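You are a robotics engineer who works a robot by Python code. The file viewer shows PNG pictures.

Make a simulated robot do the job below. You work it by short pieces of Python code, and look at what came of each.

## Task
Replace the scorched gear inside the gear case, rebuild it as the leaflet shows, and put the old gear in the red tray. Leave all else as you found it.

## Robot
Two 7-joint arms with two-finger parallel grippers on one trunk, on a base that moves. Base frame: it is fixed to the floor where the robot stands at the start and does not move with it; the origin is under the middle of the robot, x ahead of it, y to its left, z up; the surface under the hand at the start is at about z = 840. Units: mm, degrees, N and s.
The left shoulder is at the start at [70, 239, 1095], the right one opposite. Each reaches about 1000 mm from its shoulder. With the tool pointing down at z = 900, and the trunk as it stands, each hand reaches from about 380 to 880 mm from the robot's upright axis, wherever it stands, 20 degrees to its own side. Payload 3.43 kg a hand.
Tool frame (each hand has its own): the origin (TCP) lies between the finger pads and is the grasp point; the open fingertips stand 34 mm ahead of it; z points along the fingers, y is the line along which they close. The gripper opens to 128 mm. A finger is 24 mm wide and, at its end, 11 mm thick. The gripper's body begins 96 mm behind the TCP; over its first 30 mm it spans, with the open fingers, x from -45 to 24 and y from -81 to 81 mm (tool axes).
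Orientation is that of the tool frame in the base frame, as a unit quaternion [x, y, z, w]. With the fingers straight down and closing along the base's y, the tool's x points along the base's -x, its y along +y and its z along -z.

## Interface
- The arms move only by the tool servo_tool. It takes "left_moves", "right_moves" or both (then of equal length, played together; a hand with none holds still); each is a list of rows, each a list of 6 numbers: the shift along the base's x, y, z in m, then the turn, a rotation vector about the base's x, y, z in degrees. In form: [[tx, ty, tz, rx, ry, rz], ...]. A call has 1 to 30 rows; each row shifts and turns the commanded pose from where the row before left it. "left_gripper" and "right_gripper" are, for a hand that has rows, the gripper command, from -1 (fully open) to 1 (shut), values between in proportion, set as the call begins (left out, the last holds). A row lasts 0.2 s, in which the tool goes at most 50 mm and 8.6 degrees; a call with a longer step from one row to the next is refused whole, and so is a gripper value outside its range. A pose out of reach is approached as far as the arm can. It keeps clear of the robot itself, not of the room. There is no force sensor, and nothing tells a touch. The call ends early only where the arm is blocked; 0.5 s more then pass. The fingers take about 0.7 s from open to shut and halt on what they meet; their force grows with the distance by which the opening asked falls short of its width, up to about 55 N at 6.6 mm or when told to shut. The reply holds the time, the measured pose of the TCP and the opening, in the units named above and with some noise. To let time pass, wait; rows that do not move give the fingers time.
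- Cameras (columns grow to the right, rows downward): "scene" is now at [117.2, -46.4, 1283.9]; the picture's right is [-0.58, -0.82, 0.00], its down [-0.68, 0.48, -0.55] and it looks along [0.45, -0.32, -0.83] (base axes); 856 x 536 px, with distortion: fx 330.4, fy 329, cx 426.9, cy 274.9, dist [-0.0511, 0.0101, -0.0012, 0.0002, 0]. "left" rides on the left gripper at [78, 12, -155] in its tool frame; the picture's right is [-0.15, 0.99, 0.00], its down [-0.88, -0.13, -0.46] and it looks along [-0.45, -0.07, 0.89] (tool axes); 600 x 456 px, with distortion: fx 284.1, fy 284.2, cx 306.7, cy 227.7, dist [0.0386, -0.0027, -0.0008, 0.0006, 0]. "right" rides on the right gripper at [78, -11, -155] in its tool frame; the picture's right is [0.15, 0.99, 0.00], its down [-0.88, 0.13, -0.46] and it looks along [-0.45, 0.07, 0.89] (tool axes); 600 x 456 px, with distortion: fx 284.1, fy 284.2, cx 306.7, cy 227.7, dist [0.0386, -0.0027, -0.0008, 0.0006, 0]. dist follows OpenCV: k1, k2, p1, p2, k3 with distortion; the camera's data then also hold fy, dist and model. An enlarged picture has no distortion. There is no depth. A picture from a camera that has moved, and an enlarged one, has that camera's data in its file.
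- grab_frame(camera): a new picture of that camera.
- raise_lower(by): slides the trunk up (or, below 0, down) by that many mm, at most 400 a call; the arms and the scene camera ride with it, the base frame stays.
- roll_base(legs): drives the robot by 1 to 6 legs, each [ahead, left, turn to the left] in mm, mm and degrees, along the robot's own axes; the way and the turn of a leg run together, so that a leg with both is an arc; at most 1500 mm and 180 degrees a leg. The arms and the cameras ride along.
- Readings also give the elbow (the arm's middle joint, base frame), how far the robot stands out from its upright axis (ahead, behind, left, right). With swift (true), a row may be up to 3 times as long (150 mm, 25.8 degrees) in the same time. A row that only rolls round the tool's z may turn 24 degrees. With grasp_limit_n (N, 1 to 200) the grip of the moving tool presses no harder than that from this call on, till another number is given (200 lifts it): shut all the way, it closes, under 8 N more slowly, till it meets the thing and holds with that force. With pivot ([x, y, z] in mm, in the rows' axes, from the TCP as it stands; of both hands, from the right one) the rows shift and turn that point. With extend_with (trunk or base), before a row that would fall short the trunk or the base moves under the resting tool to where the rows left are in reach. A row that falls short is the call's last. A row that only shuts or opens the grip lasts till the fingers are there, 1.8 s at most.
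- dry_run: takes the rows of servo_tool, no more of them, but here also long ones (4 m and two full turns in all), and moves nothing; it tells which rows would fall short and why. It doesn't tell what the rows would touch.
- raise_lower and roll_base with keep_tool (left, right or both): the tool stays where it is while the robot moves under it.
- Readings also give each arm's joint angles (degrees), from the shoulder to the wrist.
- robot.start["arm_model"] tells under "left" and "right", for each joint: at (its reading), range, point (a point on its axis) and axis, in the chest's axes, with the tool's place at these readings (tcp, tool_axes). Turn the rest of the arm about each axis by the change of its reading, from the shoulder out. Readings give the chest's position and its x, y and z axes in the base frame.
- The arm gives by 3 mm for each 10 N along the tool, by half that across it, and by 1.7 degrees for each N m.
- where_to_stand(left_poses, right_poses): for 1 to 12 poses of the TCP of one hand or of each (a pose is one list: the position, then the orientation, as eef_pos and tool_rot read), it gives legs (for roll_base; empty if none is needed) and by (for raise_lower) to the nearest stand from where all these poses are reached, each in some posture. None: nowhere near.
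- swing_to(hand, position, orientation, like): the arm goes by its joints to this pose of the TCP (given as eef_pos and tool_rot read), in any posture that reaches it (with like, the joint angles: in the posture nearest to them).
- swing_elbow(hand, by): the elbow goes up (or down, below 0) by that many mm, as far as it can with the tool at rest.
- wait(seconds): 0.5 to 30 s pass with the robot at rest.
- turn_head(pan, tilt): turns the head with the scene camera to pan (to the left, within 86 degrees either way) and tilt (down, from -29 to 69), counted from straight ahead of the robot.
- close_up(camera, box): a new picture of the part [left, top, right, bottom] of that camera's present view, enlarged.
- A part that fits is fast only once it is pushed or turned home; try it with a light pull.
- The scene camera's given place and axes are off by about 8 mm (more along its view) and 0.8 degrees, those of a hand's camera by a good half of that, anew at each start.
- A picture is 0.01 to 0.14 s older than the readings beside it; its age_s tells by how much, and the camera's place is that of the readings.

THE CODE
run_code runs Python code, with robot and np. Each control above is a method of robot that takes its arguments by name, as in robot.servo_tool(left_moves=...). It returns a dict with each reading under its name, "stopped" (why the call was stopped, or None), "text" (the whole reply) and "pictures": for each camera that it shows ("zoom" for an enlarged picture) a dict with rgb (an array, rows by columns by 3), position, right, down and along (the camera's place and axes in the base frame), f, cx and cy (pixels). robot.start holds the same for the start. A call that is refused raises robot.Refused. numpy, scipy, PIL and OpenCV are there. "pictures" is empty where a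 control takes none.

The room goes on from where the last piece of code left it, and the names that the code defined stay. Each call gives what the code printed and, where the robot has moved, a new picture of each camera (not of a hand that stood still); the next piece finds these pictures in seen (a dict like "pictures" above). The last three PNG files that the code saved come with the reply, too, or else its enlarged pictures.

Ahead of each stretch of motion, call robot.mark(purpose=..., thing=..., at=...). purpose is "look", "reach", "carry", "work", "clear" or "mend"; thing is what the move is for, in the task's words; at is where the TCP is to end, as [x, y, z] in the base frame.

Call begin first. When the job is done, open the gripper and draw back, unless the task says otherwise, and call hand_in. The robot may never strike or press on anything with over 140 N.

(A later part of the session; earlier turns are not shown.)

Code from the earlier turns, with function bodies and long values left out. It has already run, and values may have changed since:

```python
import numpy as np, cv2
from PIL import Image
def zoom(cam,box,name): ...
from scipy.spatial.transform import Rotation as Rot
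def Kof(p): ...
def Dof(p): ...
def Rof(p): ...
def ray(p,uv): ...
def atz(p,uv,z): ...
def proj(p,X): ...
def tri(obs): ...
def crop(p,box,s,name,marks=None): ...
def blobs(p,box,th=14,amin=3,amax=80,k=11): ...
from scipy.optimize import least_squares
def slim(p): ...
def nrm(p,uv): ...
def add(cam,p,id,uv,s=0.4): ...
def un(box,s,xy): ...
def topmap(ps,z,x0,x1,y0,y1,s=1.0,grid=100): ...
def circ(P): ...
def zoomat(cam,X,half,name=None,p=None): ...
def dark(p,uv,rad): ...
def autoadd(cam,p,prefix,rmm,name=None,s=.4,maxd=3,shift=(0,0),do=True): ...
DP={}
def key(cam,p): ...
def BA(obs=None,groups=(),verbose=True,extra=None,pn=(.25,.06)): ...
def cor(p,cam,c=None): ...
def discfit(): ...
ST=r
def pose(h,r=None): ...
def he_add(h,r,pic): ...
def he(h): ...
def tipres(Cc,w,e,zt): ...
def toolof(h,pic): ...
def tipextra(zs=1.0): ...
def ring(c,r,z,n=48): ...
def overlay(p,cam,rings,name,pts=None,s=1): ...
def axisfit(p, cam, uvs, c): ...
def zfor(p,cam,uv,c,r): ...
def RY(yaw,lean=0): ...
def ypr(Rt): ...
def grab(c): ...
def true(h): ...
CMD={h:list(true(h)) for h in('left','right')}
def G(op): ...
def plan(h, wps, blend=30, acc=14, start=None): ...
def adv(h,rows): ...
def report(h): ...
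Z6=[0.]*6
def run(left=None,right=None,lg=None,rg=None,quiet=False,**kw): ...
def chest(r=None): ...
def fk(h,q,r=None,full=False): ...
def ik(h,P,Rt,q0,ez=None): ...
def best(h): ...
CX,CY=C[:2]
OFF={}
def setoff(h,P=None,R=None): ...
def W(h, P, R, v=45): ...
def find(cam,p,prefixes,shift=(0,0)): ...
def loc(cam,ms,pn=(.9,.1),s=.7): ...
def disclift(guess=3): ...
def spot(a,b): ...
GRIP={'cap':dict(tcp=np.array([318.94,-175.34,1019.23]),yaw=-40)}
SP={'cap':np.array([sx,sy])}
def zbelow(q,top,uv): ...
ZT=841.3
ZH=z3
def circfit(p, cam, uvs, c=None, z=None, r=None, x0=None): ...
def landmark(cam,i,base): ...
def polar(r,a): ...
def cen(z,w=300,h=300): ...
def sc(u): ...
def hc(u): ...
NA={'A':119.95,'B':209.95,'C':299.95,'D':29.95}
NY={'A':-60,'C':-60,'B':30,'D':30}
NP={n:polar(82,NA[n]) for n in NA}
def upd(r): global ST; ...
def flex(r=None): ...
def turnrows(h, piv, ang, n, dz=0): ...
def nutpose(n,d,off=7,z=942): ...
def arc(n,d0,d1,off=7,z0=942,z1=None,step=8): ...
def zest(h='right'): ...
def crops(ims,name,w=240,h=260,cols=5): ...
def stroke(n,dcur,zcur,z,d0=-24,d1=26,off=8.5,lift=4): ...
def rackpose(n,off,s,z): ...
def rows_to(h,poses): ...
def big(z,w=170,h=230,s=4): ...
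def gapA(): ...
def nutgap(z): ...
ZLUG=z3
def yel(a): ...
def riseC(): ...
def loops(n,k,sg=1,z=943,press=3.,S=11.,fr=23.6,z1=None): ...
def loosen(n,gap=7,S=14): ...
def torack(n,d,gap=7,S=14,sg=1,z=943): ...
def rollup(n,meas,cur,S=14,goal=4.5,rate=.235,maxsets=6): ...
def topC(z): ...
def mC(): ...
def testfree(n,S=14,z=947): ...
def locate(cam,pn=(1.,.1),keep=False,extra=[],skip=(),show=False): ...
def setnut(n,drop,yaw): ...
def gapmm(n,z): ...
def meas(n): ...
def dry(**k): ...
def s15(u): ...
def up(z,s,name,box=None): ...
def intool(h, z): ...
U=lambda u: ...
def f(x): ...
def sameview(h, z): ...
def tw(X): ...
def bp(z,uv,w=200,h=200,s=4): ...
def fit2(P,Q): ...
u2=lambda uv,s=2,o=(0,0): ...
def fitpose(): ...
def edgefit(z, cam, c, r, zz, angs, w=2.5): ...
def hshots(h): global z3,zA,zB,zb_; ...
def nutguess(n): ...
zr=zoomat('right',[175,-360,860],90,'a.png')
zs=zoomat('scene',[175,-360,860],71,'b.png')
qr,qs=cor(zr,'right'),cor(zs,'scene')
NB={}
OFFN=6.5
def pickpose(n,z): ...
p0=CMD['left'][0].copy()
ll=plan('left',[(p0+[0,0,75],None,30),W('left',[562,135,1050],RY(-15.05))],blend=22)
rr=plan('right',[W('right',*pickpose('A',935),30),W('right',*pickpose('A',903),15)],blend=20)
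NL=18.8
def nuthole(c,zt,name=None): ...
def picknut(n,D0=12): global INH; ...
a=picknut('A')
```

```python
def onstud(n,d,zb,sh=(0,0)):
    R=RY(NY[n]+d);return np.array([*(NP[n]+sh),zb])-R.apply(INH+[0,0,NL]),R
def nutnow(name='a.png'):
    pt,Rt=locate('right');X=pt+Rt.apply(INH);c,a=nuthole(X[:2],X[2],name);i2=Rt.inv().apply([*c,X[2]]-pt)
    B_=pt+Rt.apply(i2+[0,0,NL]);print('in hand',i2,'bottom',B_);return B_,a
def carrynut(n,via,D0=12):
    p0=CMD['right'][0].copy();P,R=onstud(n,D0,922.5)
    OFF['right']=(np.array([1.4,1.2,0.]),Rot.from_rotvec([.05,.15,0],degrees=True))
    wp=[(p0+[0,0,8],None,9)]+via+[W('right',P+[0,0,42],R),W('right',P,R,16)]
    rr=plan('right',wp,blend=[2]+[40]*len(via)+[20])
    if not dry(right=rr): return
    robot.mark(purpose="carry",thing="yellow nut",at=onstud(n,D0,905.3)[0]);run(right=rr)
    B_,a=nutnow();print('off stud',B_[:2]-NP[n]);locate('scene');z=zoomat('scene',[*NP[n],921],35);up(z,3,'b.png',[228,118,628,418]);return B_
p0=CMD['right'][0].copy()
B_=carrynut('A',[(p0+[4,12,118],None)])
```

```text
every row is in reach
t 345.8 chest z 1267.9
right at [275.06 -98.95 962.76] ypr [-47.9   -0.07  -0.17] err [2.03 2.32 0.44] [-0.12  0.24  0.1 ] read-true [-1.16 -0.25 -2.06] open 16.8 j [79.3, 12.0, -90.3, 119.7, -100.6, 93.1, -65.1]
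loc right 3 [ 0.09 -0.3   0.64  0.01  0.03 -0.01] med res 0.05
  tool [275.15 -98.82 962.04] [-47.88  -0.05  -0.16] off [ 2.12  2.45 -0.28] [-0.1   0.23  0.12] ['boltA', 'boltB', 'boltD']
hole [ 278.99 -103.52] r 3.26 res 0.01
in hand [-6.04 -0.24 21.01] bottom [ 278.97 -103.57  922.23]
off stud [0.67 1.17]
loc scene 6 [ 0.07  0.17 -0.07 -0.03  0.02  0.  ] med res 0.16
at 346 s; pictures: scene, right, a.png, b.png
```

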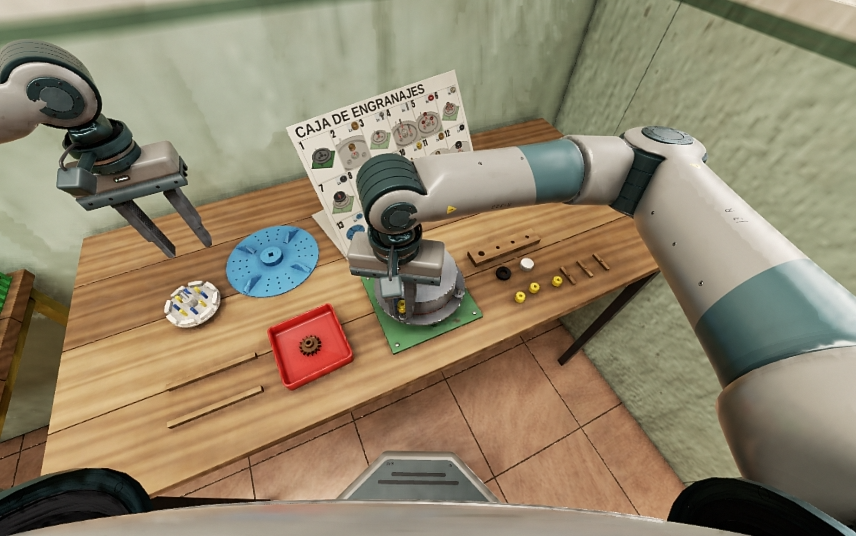

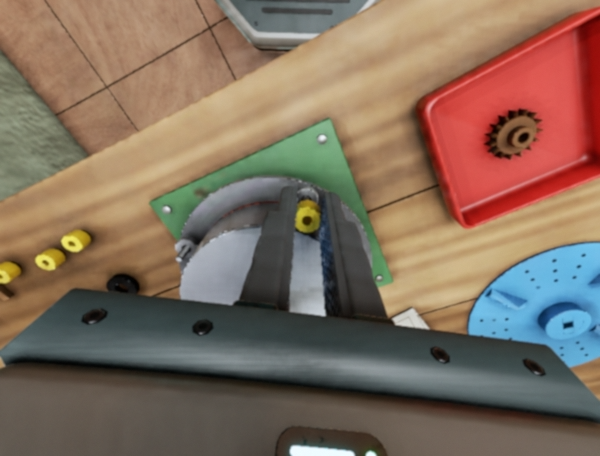

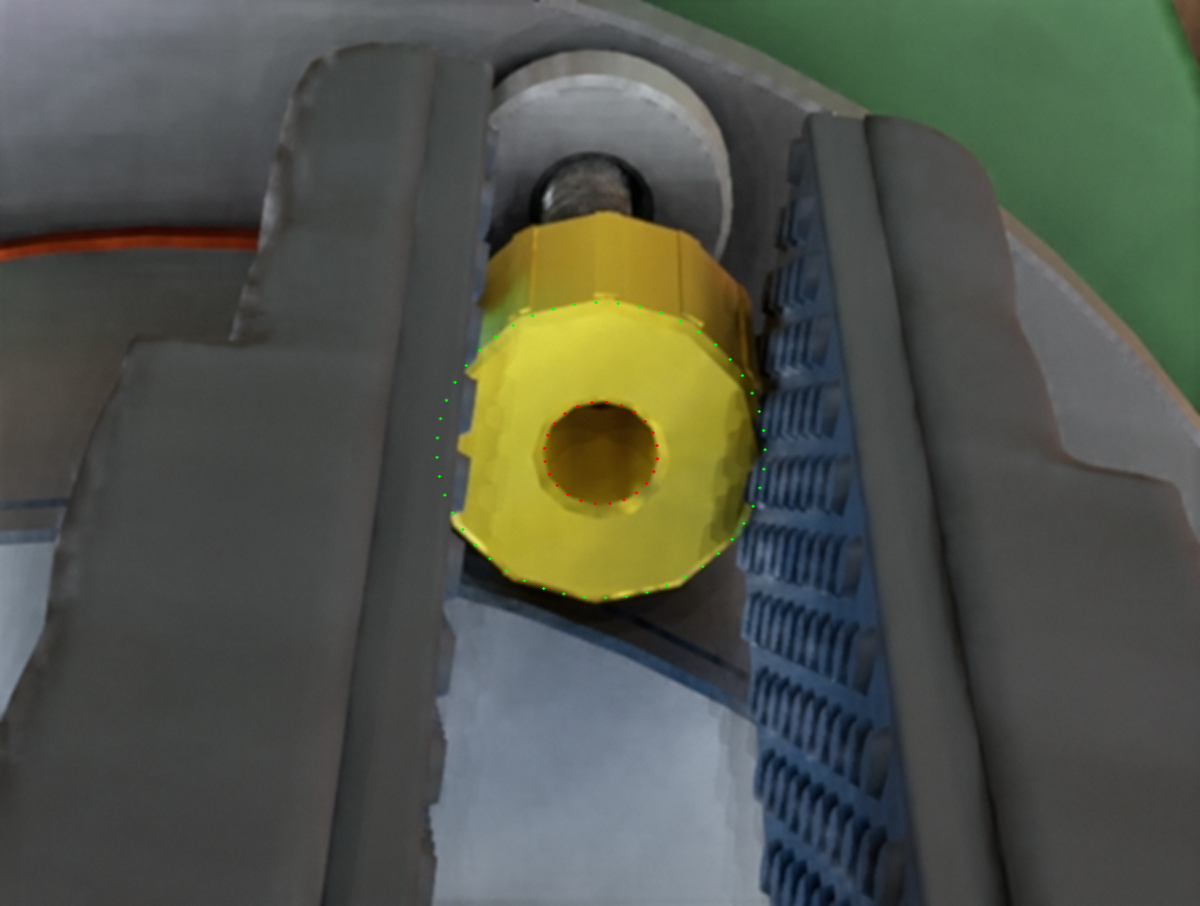

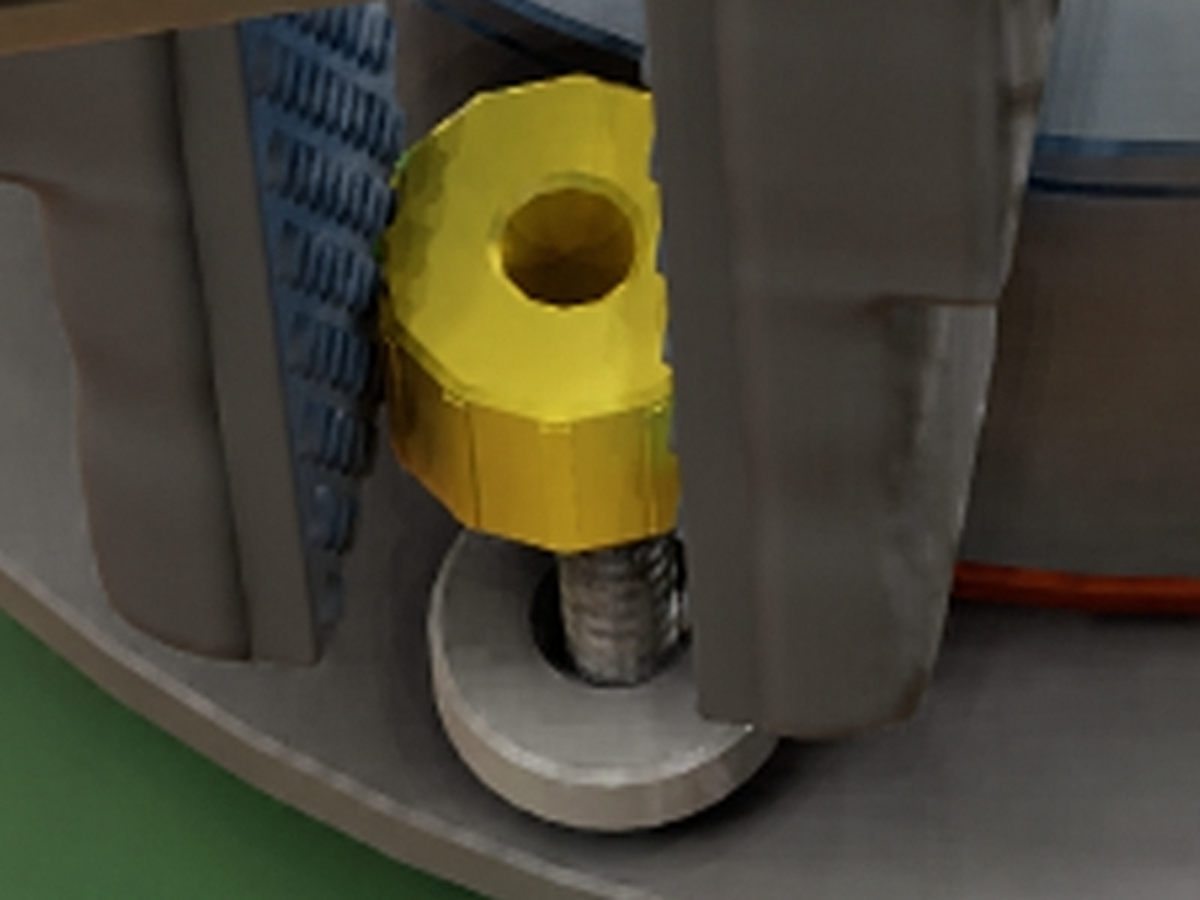

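```python
z=zoomat('scene',[*NP['A'],921],35);zh=zoomat('right',[278.99,-103.52,941.03],50)
print(tri([(cor(z,'scene'),u2((568,243),3,(228,118))),(cor(zh,'right'),proj(cor(zh,'right'),[278.99,-103.52,941.03])[0])]))
a=overlay(zh,'right',[ring(NP['A'],3,901.7,24),ring(NP['A'],9.45,901.7)],None,s=2)
b=overlay(z,'scene',[ring(NP['A'],3,901.7,24),ring(NP['A'],9.45,901.7),ring(B_,9.45,B_[2]),ring(B_,9.45,B_[2]+NL)],None,s=3)
Image.fromarray(np.hstack([a[:800,300:900],b[354:1154+0,884:1684]])).save('a.png')
```

```text
(array([ 278.98, -103.83,  941.08]), [np.float64(0.30917833413908397), np.float64(0.3091783341390879)])
at 346 s; pictures: a.png
```

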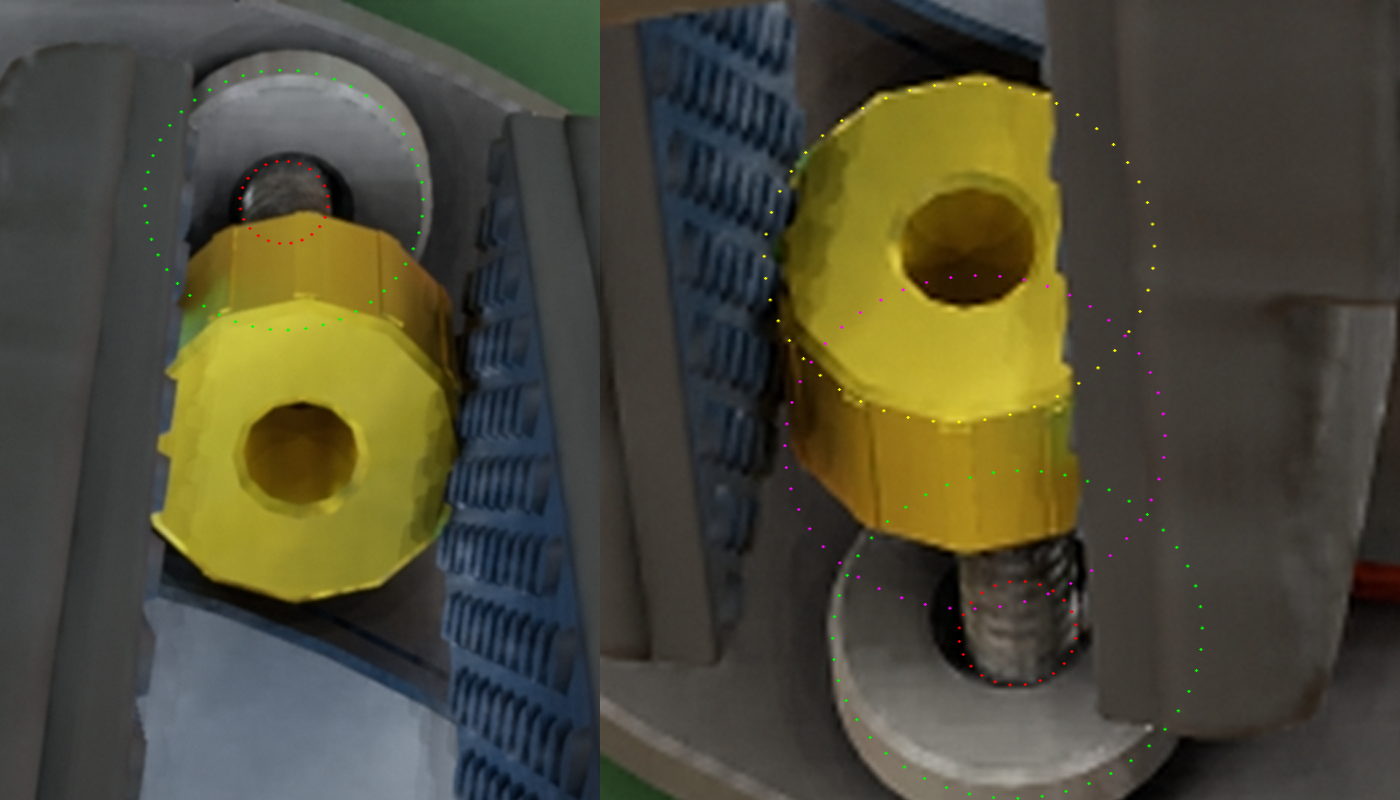

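```python
def slideon(n,D0=12,sh=(0,0)):
    setoff('right')
    robot.mark(purpose="carry",thing="yellow nut",at=onstud(n,D0,905.3)[0])
    run(right=plan('right',[W('right',*onstud(n,D0,921,sh),2),W('right',*onstud(n,D0,914,sh),3.5)],blend=.4,acc=8),quiet=True)
    B_,a=nutnow();print('off stud',B_[:2]-NP[n],'z',B_[2]);return B_
B_=slideon('A',sh=(0,.2))
z=zoomat('scene',[*NP['A'],921],35);up(z,3,'b.png',[228,118,628,418])
```

```text
off right [ 2.12  2.45 -0.28] [-0.1   0.23  0.12]
loc right 3 [-0.36  0.71  0.68 -0.04 -0.   -0.01] med res 0.16
  tool [274.09 -99.91 953.6 ] [-47.88  -0.02  -0.28] off [ 1.78  2.41 -0.49] [-0.3   0.42  0.23] ['boltA', 'boltB', 'boltD']
hole [ 277.9  -104.64] r 3.26 res 0.01
in hand [-6.05 -0.24 21.01] bottom [ 277.84 -104.7   913.79]
off stud [-0.46  0.04] z 913.7906916005169
at 347 s; pictures: scene, right, a.png, b.png
```

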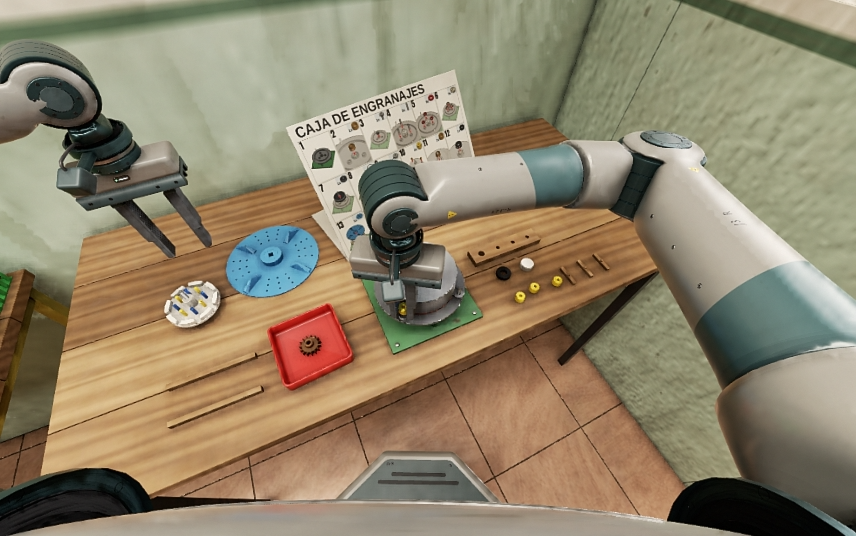

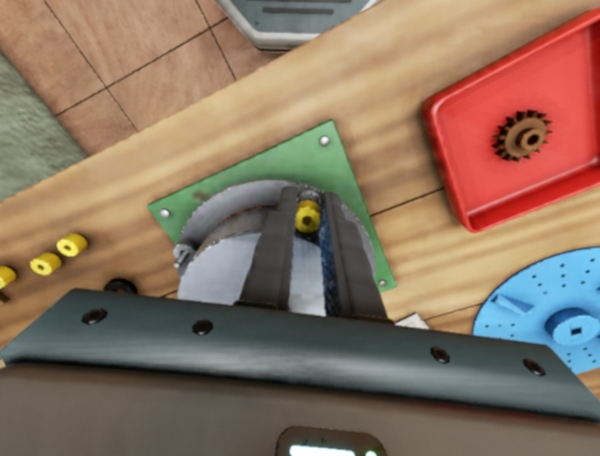

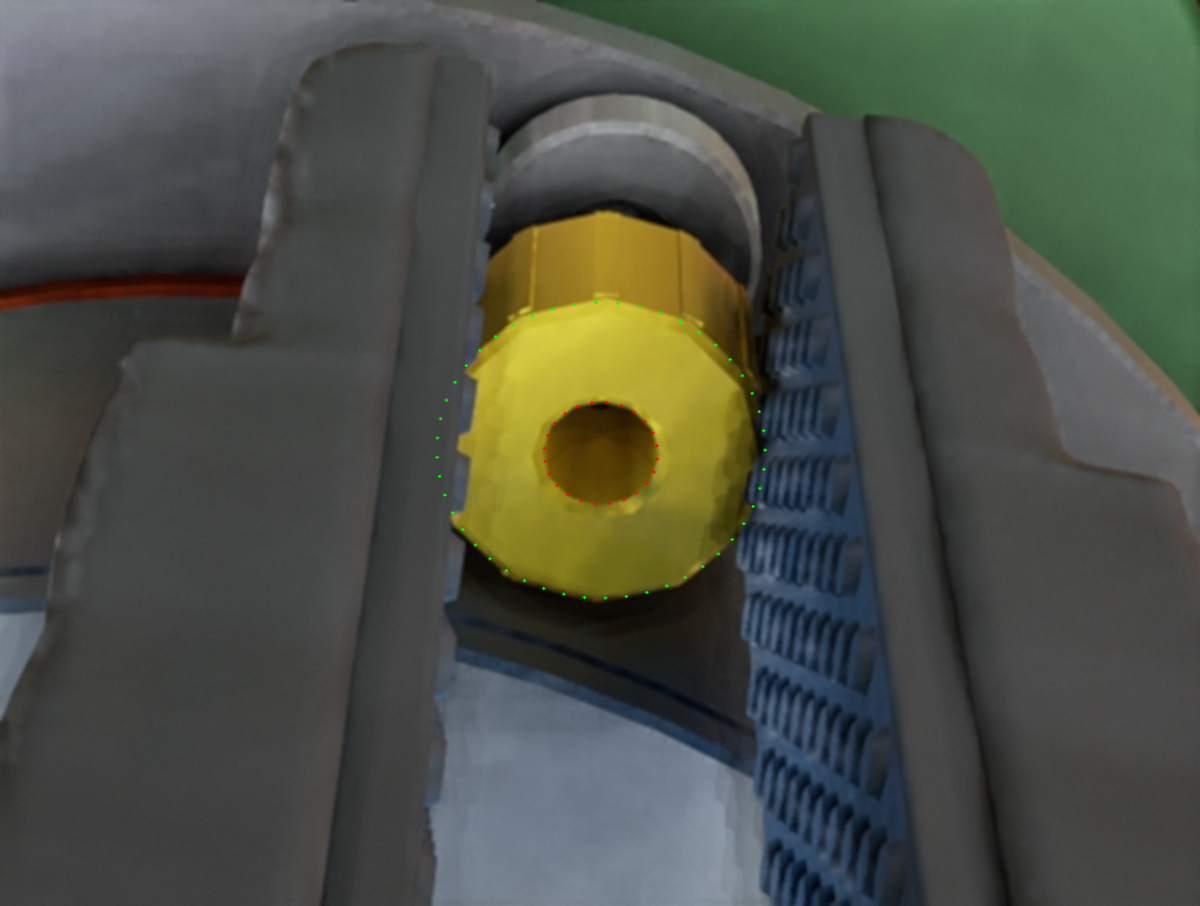

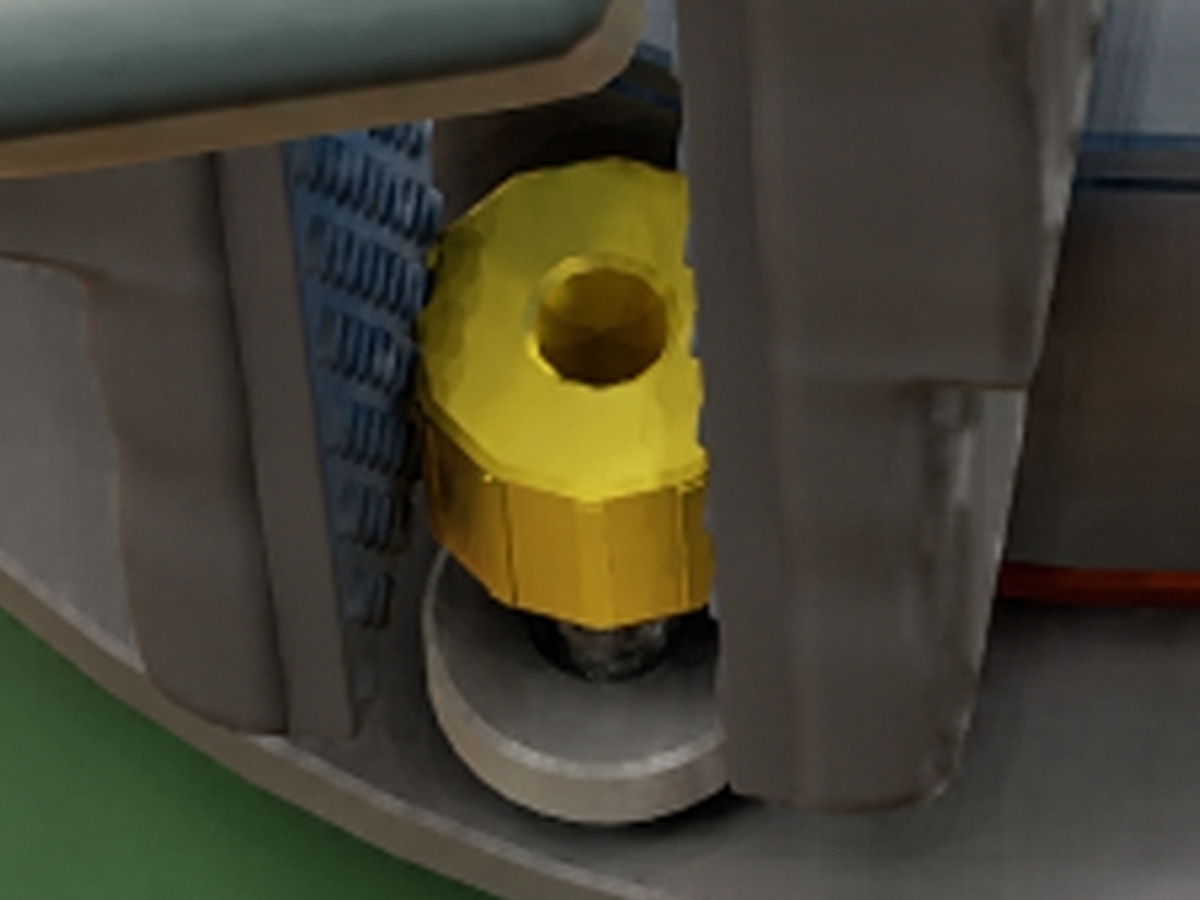

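```python
def startnut(n,D0=12,zb=903.8):
    robot.mark(purpose="work",thing="yellow nut",at=onstud(n,-D0,905.8)[0])
    ps=[onstud(n,D0,z) for z in (910.5,907,zb+.8)]+[onstud(n,d,zb) for d in np.linspace(D0,-D0,5)[1:]]
    run(right=rows_to('right',ps),quiet=True)
    B_,a=nutnow();print('off stud',B_[:2]-NP[n],'top',B_[2]+NL);return B_
B_=startnut('A')
z=zoomat('scene',[*NP['A'],921],35);up(z,3,'b.png',[228,118,628,418])
```

```text
loc right 3 [ 0.77  0.51  0.05 -0.02  0.06 -0.01] med res 0.19
  tool [276.51 -98.36 946.79] [-71.93   0.05  -0.13] off [1.97 2.99 2.9 ] [-0.09  0.37  0.18] ['boltA', 'boltB', 'boltD']
hole [ 278.07 -104.11] r 3.26 res 0.02
in hand [-5.96 -0.25 21.01] bottom [ 278.03 -104.11  906.97]
off stud [-0.27  0.63] top 925.7704266378632
at 349 s; pictures: scene, right, a.png, b.png
```

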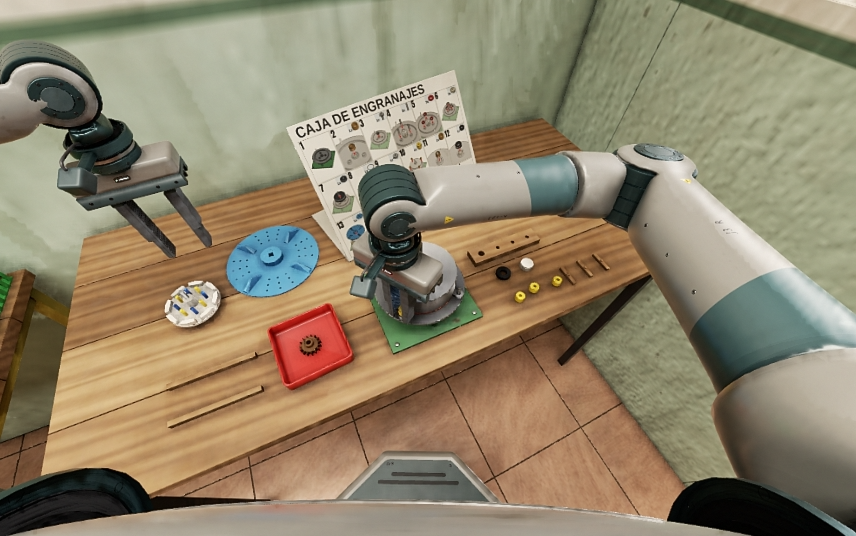

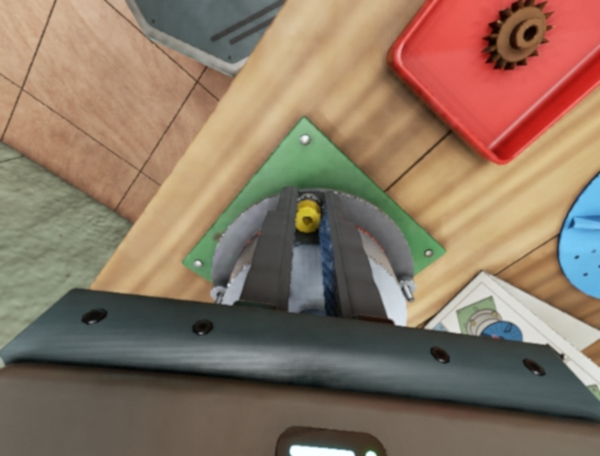

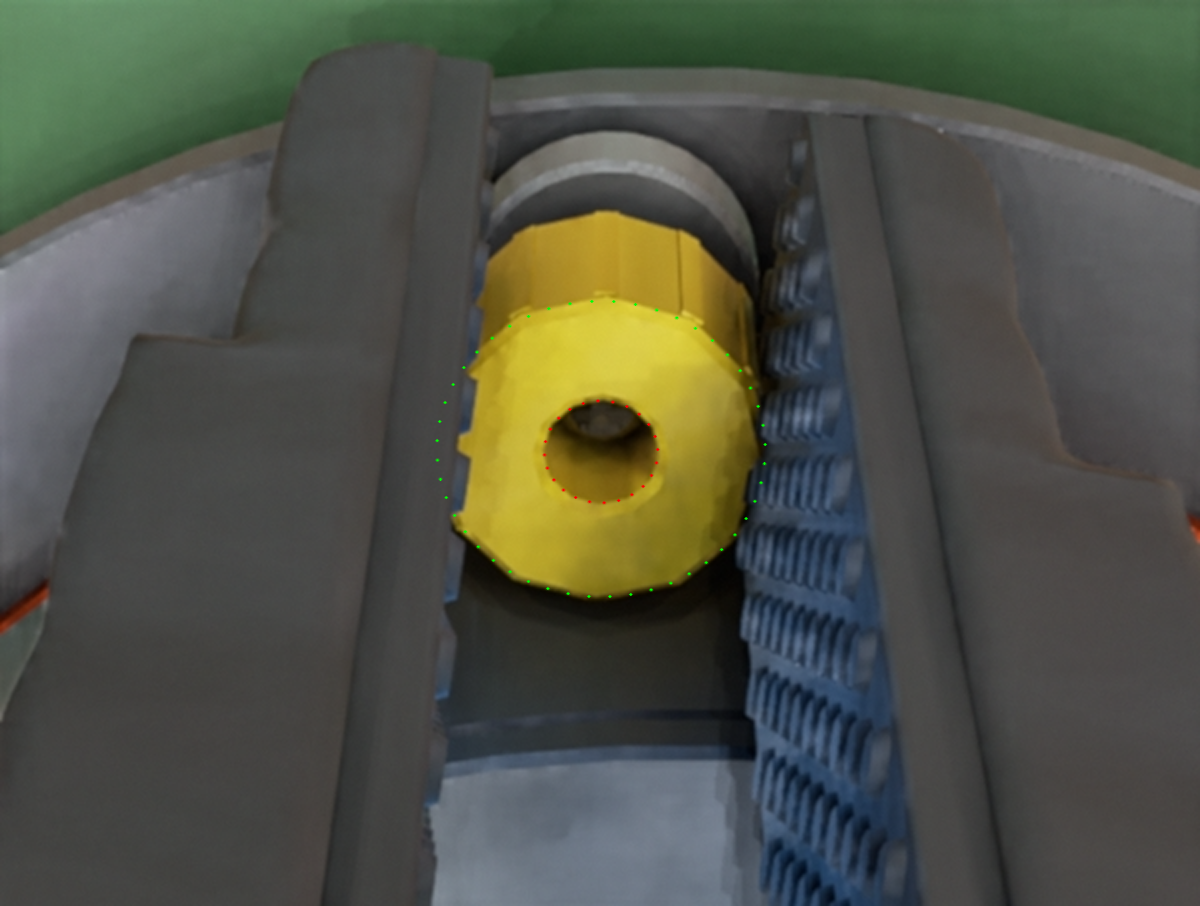

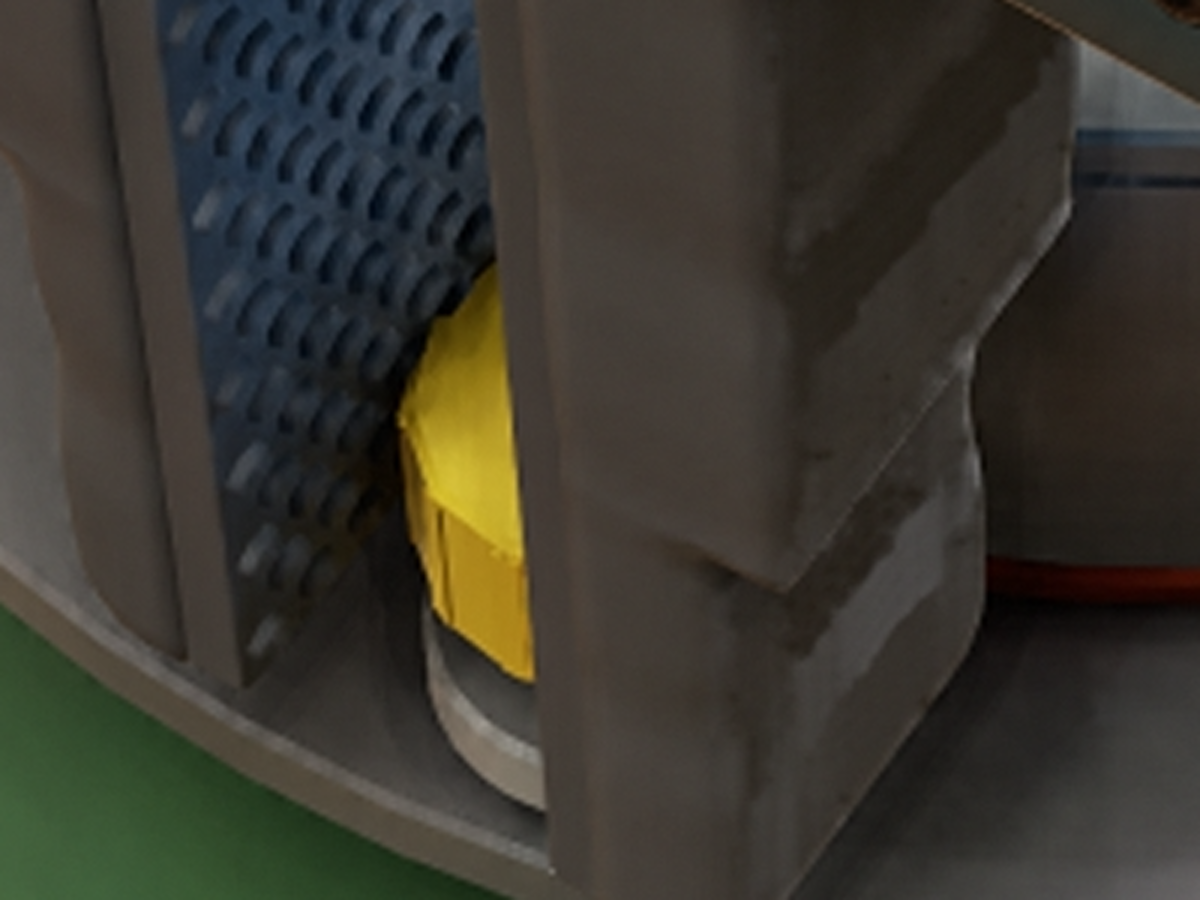

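```python
def measA():
    g_,z=gapA();return (g_-33.05)/3.16,z
MEAS={'A':measA,'B':meas('B'),'C':mC,'D':meas('D')}
torack('A',-12,sg=-1,z=945.5)
locate('right');cur,z0=MEAS['A']();print('height',cur)
run(right=loops('A',5,sg=-1,S=14,z=945.5,z1=944.5),quiet=True)
new,z=MEAS['A']();print('height',new,ST['time'],ST['stopped'])
Image.fromarray(np.hstack([big(z0,170,230,3),big(z,170,230,3)])).save('a.png')
```

```text
t 350.5 chest z 1267.1
right at [255.02 -91.94 944.48] ypr [-60.2    0.05   0.25] err [ 2.72  1.88 -1.3 ] [ 0.07  0.04 -0.08] read-true [-1.22 -1.16  1.12] open 6.2 j [76.5, 12.8, -91.1, 123.2, -103.7, 93.6, -50.2]
loc right 3 [-0.53 -0.15 -0.44 -0.   -0.01 -0.  ] med res 0.21
  tool [254.38 -92.02 944.81] [-60.2    0.05   0.24] off [ 2.07  1.79 -0.97] [ 0.07  0.04 -0.08] ['boltA', 'boltB', 'boltD']
height 220.12232009000587
height -129.34347480207757 357.1 None
at 357 s; pictures: scene, right, a.png
```

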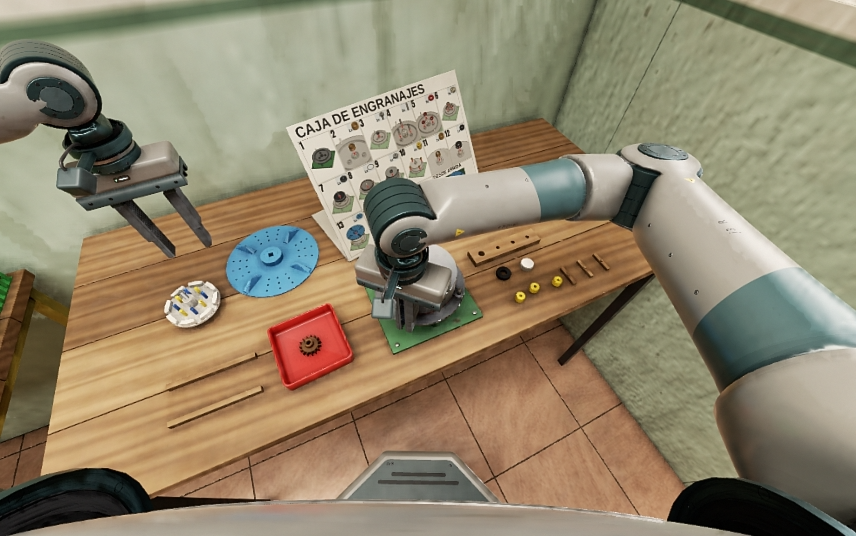

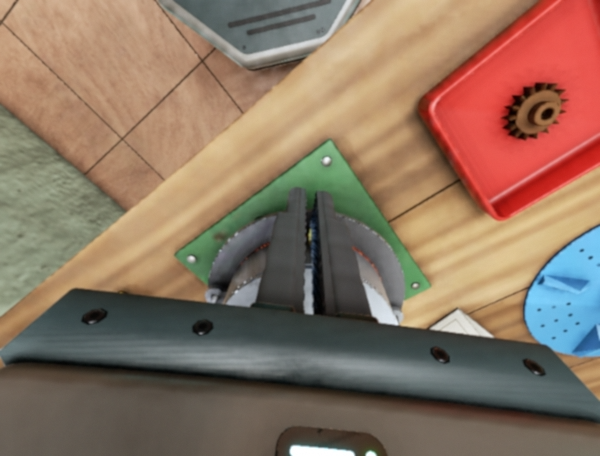

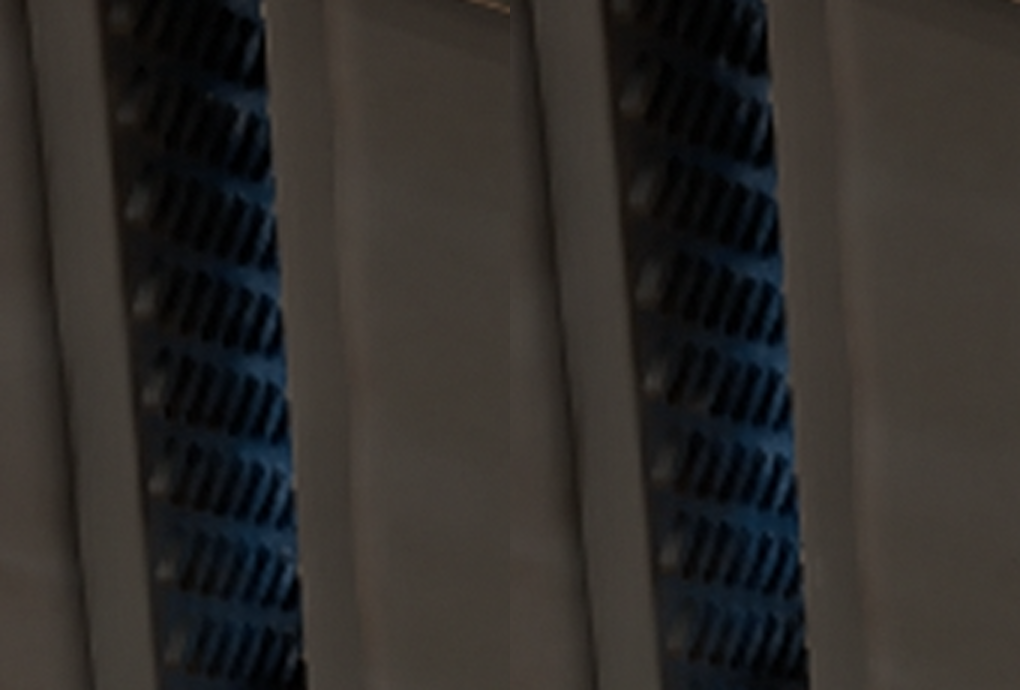

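```python
def roll(n,k,z,z1,fromstart,toend=True,press=3.,S=14.,fr=23.6):
    on=21.1-press;ps=[];sg=-1
    for i,zz in enumerate(np.linspace(z,z1,k)):
        if i or not fromstart: ps+=[rackpose(n,fr,-1*sg,zz),rackpose(n,fr-.3,-S*sg,zz)]
        ps+=[rackpose(n,on,-S*sg,zz),rackpose(n,on,0,zz),rackpose(n,on,S*sg,zz),rackpose(n,fr+.6,S*sg,zz)]
    return rows_to('right',ps)
run(right=roll('A',3,944.5,944,True),quiet=True)
new,z=MEAS['A']();print('height',new,ST['time'],ST['stopped'])
Image.fromarray(big(z,170,230,4)).save('a.png')
```

```text
height 0.2695593929813562 360.9 None
at 361 s; pictures: scene, right, a.png
```

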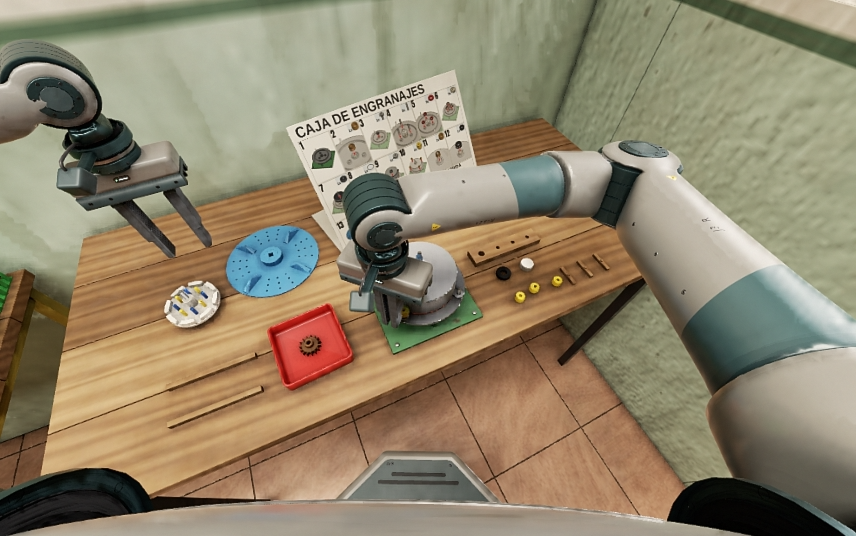

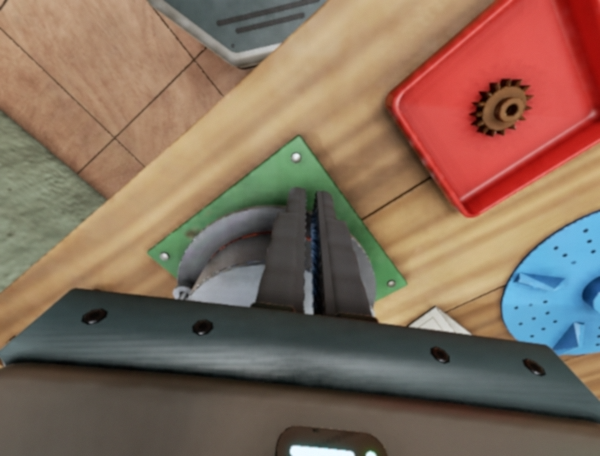

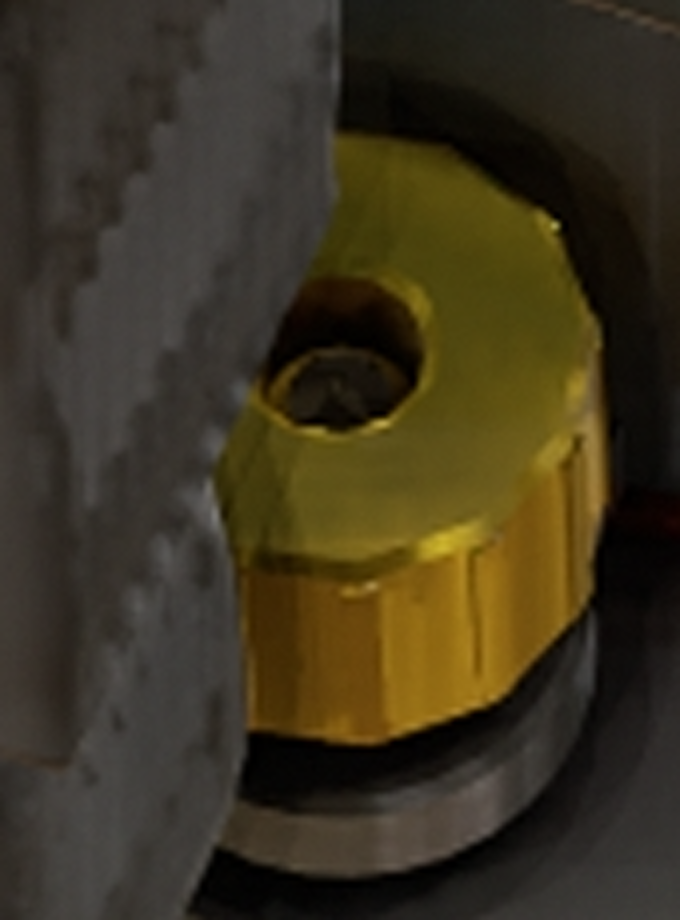

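```python
locate('scene')
def avgz(cam,X,half,k=4):
    p=grab(cam);zs=[zoomat(cam,X,half,p=p) for i in range(k)];z=dict(zs[0]);z['rgb']=np.mean([q['rgb'].astype(float) for q in zs],0);return z
def bright(z,gm=.6):
    q=dict(z);q['rgb']=(255*(np.clip(z['rgb'],0,255)/255.)**gm).astype(np.uint8);return q
def nutview(n,h,name='a.png'):
    z=bright(avgz('scene',[*NP[n],915],35));H,W_=z['rgb'].shape[:2]
    a=overlay(z,'scene',[ring(NP[n],2.1,918.4,16),ring(NP[n],3.6,921+h,24),ring(NP[n],9.2,921+h),ring(NP[n],9.45,896.7)],None,s=5)
    b=cv2.resize(z['rgb'],None,fx=5,fy=5,interpolation=cv2.INTER_CUBIC);sl=np.s_[(H//2-100)*5:(H//2+115)*5,(W_//2-80)*5:(W_//2+80)*5]
    Image.fromarray(np.hstack([a[sl],b[sl]])).save(name);return z
z=nutview('A',0)
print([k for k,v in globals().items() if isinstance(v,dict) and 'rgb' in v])
```

```text
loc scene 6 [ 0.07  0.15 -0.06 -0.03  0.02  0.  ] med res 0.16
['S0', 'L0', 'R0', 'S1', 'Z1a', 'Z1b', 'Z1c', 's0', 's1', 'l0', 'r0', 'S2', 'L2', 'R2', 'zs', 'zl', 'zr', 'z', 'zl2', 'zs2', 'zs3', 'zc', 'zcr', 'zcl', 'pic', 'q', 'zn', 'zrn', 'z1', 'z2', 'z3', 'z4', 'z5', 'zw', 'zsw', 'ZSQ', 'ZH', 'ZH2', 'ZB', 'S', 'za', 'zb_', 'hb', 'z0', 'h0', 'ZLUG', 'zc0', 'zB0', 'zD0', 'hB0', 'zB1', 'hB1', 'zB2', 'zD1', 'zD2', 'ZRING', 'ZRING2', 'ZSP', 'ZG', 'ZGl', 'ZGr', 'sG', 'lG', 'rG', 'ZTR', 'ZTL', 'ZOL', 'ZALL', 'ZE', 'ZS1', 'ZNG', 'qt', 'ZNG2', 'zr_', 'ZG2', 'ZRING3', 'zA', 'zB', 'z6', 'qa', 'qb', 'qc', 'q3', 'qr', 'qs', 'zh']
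at 361 s; pictures: a.png
```

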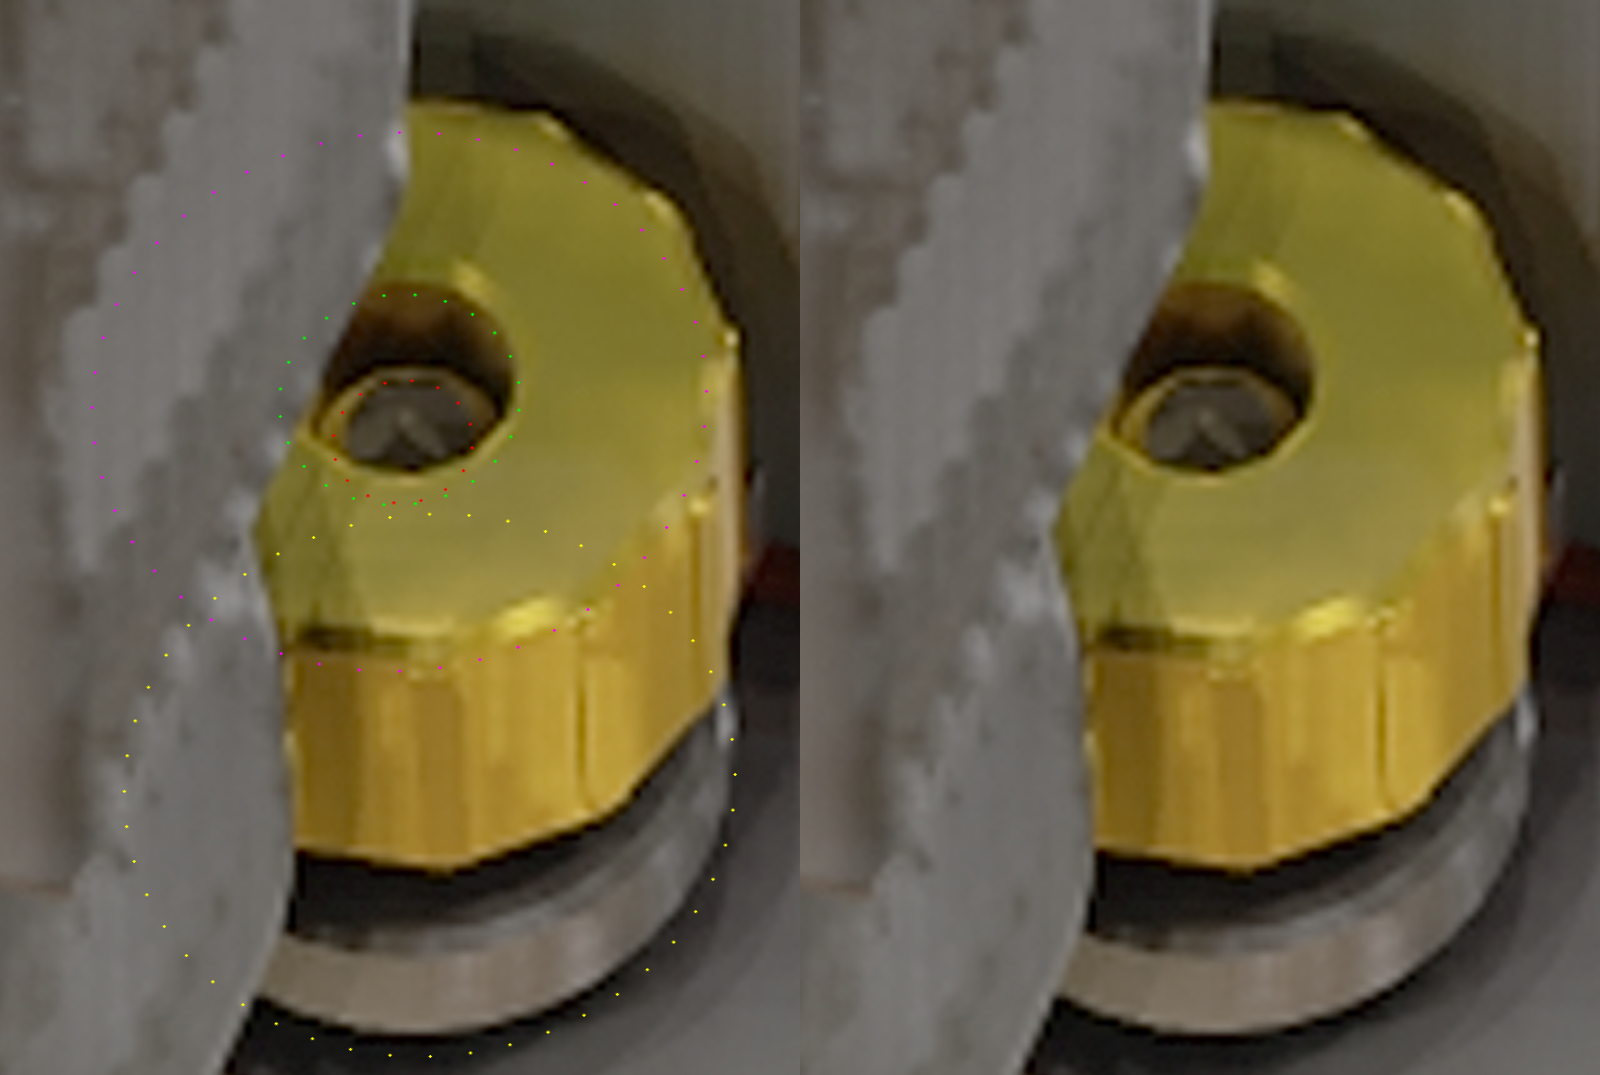

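```python
c0_=grab('scene')['position']
for k,v in list(globals().items()):
    if isinstance(v,dict) and 'rgb' in v and 'position' in v and np.linalg.norm(np.array(v['position'])-c0_)<15:
        H,W_=v['rgb'].shape[:2];vis=[n for n in 'ABCD' if (lambda u:30<u[0]<W_-30 and 30<u[1]<H-30)(proj(cor(v,'scene'),[*NP[n],915])[0])]
        print(k,round(v['f']),np.round(v['position'],1),vis,key('scene',v) in DP)
```

```text
S2 330 [  30.6   58.9 1456.9] ['A', 'B', 'C', 'D'] True
zs 1955 [  31.7   59.8 1458.5] [] True
z 4005 [  33.9   62.6 1459.5] ['A'] True
zs2 1891 [  30.6   58.9 1456.9] [] True
zs3 1514 [  30.6   58.9 1456.9] [] True
zc 2815 [  30.6   58.9 1456.9] ['C', 'D'] True
q 3998 [  32.5   58.  1448.1] ['A'] False
zn 3108 [  30.6   58.9 1456.9] ['A'] True
z2 1977 [  33.1   61.5 1459.8] ['A', 'B', 'C', 'D'] True
z3 1979 [  31.7   59.8 1458.5] ['B', 'C', 'D'] True
z5 1975 [  32.4   59.  1455.7] ['C', 'D'] True
zsw 1271 [  32.7   60.7 1458.1] ['A', 'B', 'C', 'D'] True
ZSQ 4681 [  32.7   60.7 1458.1] ['C'] True
ZH 1871 [  33.6   60.3 1460.3] ['A', 'B', 'C', 'D'] True
ZH2 4692 [  33.6   60.3 1460.3] ['C'] True
ZB 4702 [  33.3   60.7 1463.2] ['C'] False
S 330 [  33.3   60.7 1463.2] ['A', 'B', 'C', 'D'] False
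z0 4005 [  33.8   62.4 1459.5] ['A'] False
ZLUG 4670 [  33.1   61.  1454.7] ['A'] True
zc0 4021 [  34.4   61.3 1459.2] ['C'] False
zB0 4021 [  33.    60.8 1455.6] ['B'] False
zD0 4021 [  33.    60.8 1455.6] ['D'] False
zB1 4021 [  33.6   61.4 1455.5] ['B'] False
zB2 4013 [  33.8   61.4 1456.7] ['B'] False
zD1 4005 [  34.6   62.6 1459.5] ['D'] False
zD2 4013 [  34.5   62.3 1459.4] ['D'] False
ZRING 1871 [  33.6   61.6 1457.3] ['A', 'B', 'C', 'D'] True
ZRING2 4406 [  33.6   61.6 1457.3] ['C'] True
ZG 2815 [  33.1   60.7 1459.1] ['B', 'D'] True
sG 2815 [  31.    56.9 1449.4] ['A', 'B', 'D'] False
ZTR 2105 [  33.1   60.7 1459.1] [] True
ZE 2811 [  32.8   60.3 1456.7] ['B', 'D'] True
ZG2 2815 [  33.2   60.4 1456.4] ['B', 'D'] True
ZRING3 4396 [  33.5   61.7 1458.1] ['C'] True
q3 1979 [  30.3   55.  1448.5] ['A', 'B', 'C', 'D'] False
qs 1955 [  29.6   56.  1448.8] [] False
at 361 s; pictures: none, as the robot has not moved
```

```python
def patch(z,X,ppm=30,w=28,h=40):
    # picture resampled on a plane through X that faces the scene camera
    q=cor(z,'scene');X=np.array(X,float);d=X-np.array(q['position']);d/=np.linalg.norm(d);rt=np.cross(d,[0,0,1]);rt/=np.linalg.norm(rt);dn=np.cross(d,rt)
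    a,b=np.meshgrid((np.arange(w*ppm)-w*ppm/2)/ppm,(np.arange(h*ppm)-h*ppm/2)/ppm);P=X+a[...,None]*rt+b[...,None]*dn
    uv=proj(q,P.reshape(-1,3)).reshape(*a.shape,2).astype(np.float32);im=cv2.remap(np.clip(z['rgb'],0,255).astype(np.uint8),uv[...,0],uv[...,1],cv2.INTER_CUBIC)
    print('mm of picture per mm of height',abs(dn[2]).round(3),end='; ');return im
def grid(im,st=50):
    im=im.copy();im[::st,::6]=(0,255,255);return im
zA1=z
Image.fromarray(grid(np.hstack([patch(bright(v) if v is not zA1 else v,[*NP['A'],912],20) for v in (ZH,ZLUG,zA1)]))).save('a.png')
```

```text
mm of picture per mm of height 0.48; mm of picture per mm of height 0.485; mm of picture per mm of height 0.482;
at 361 s; pictures: a.png
```

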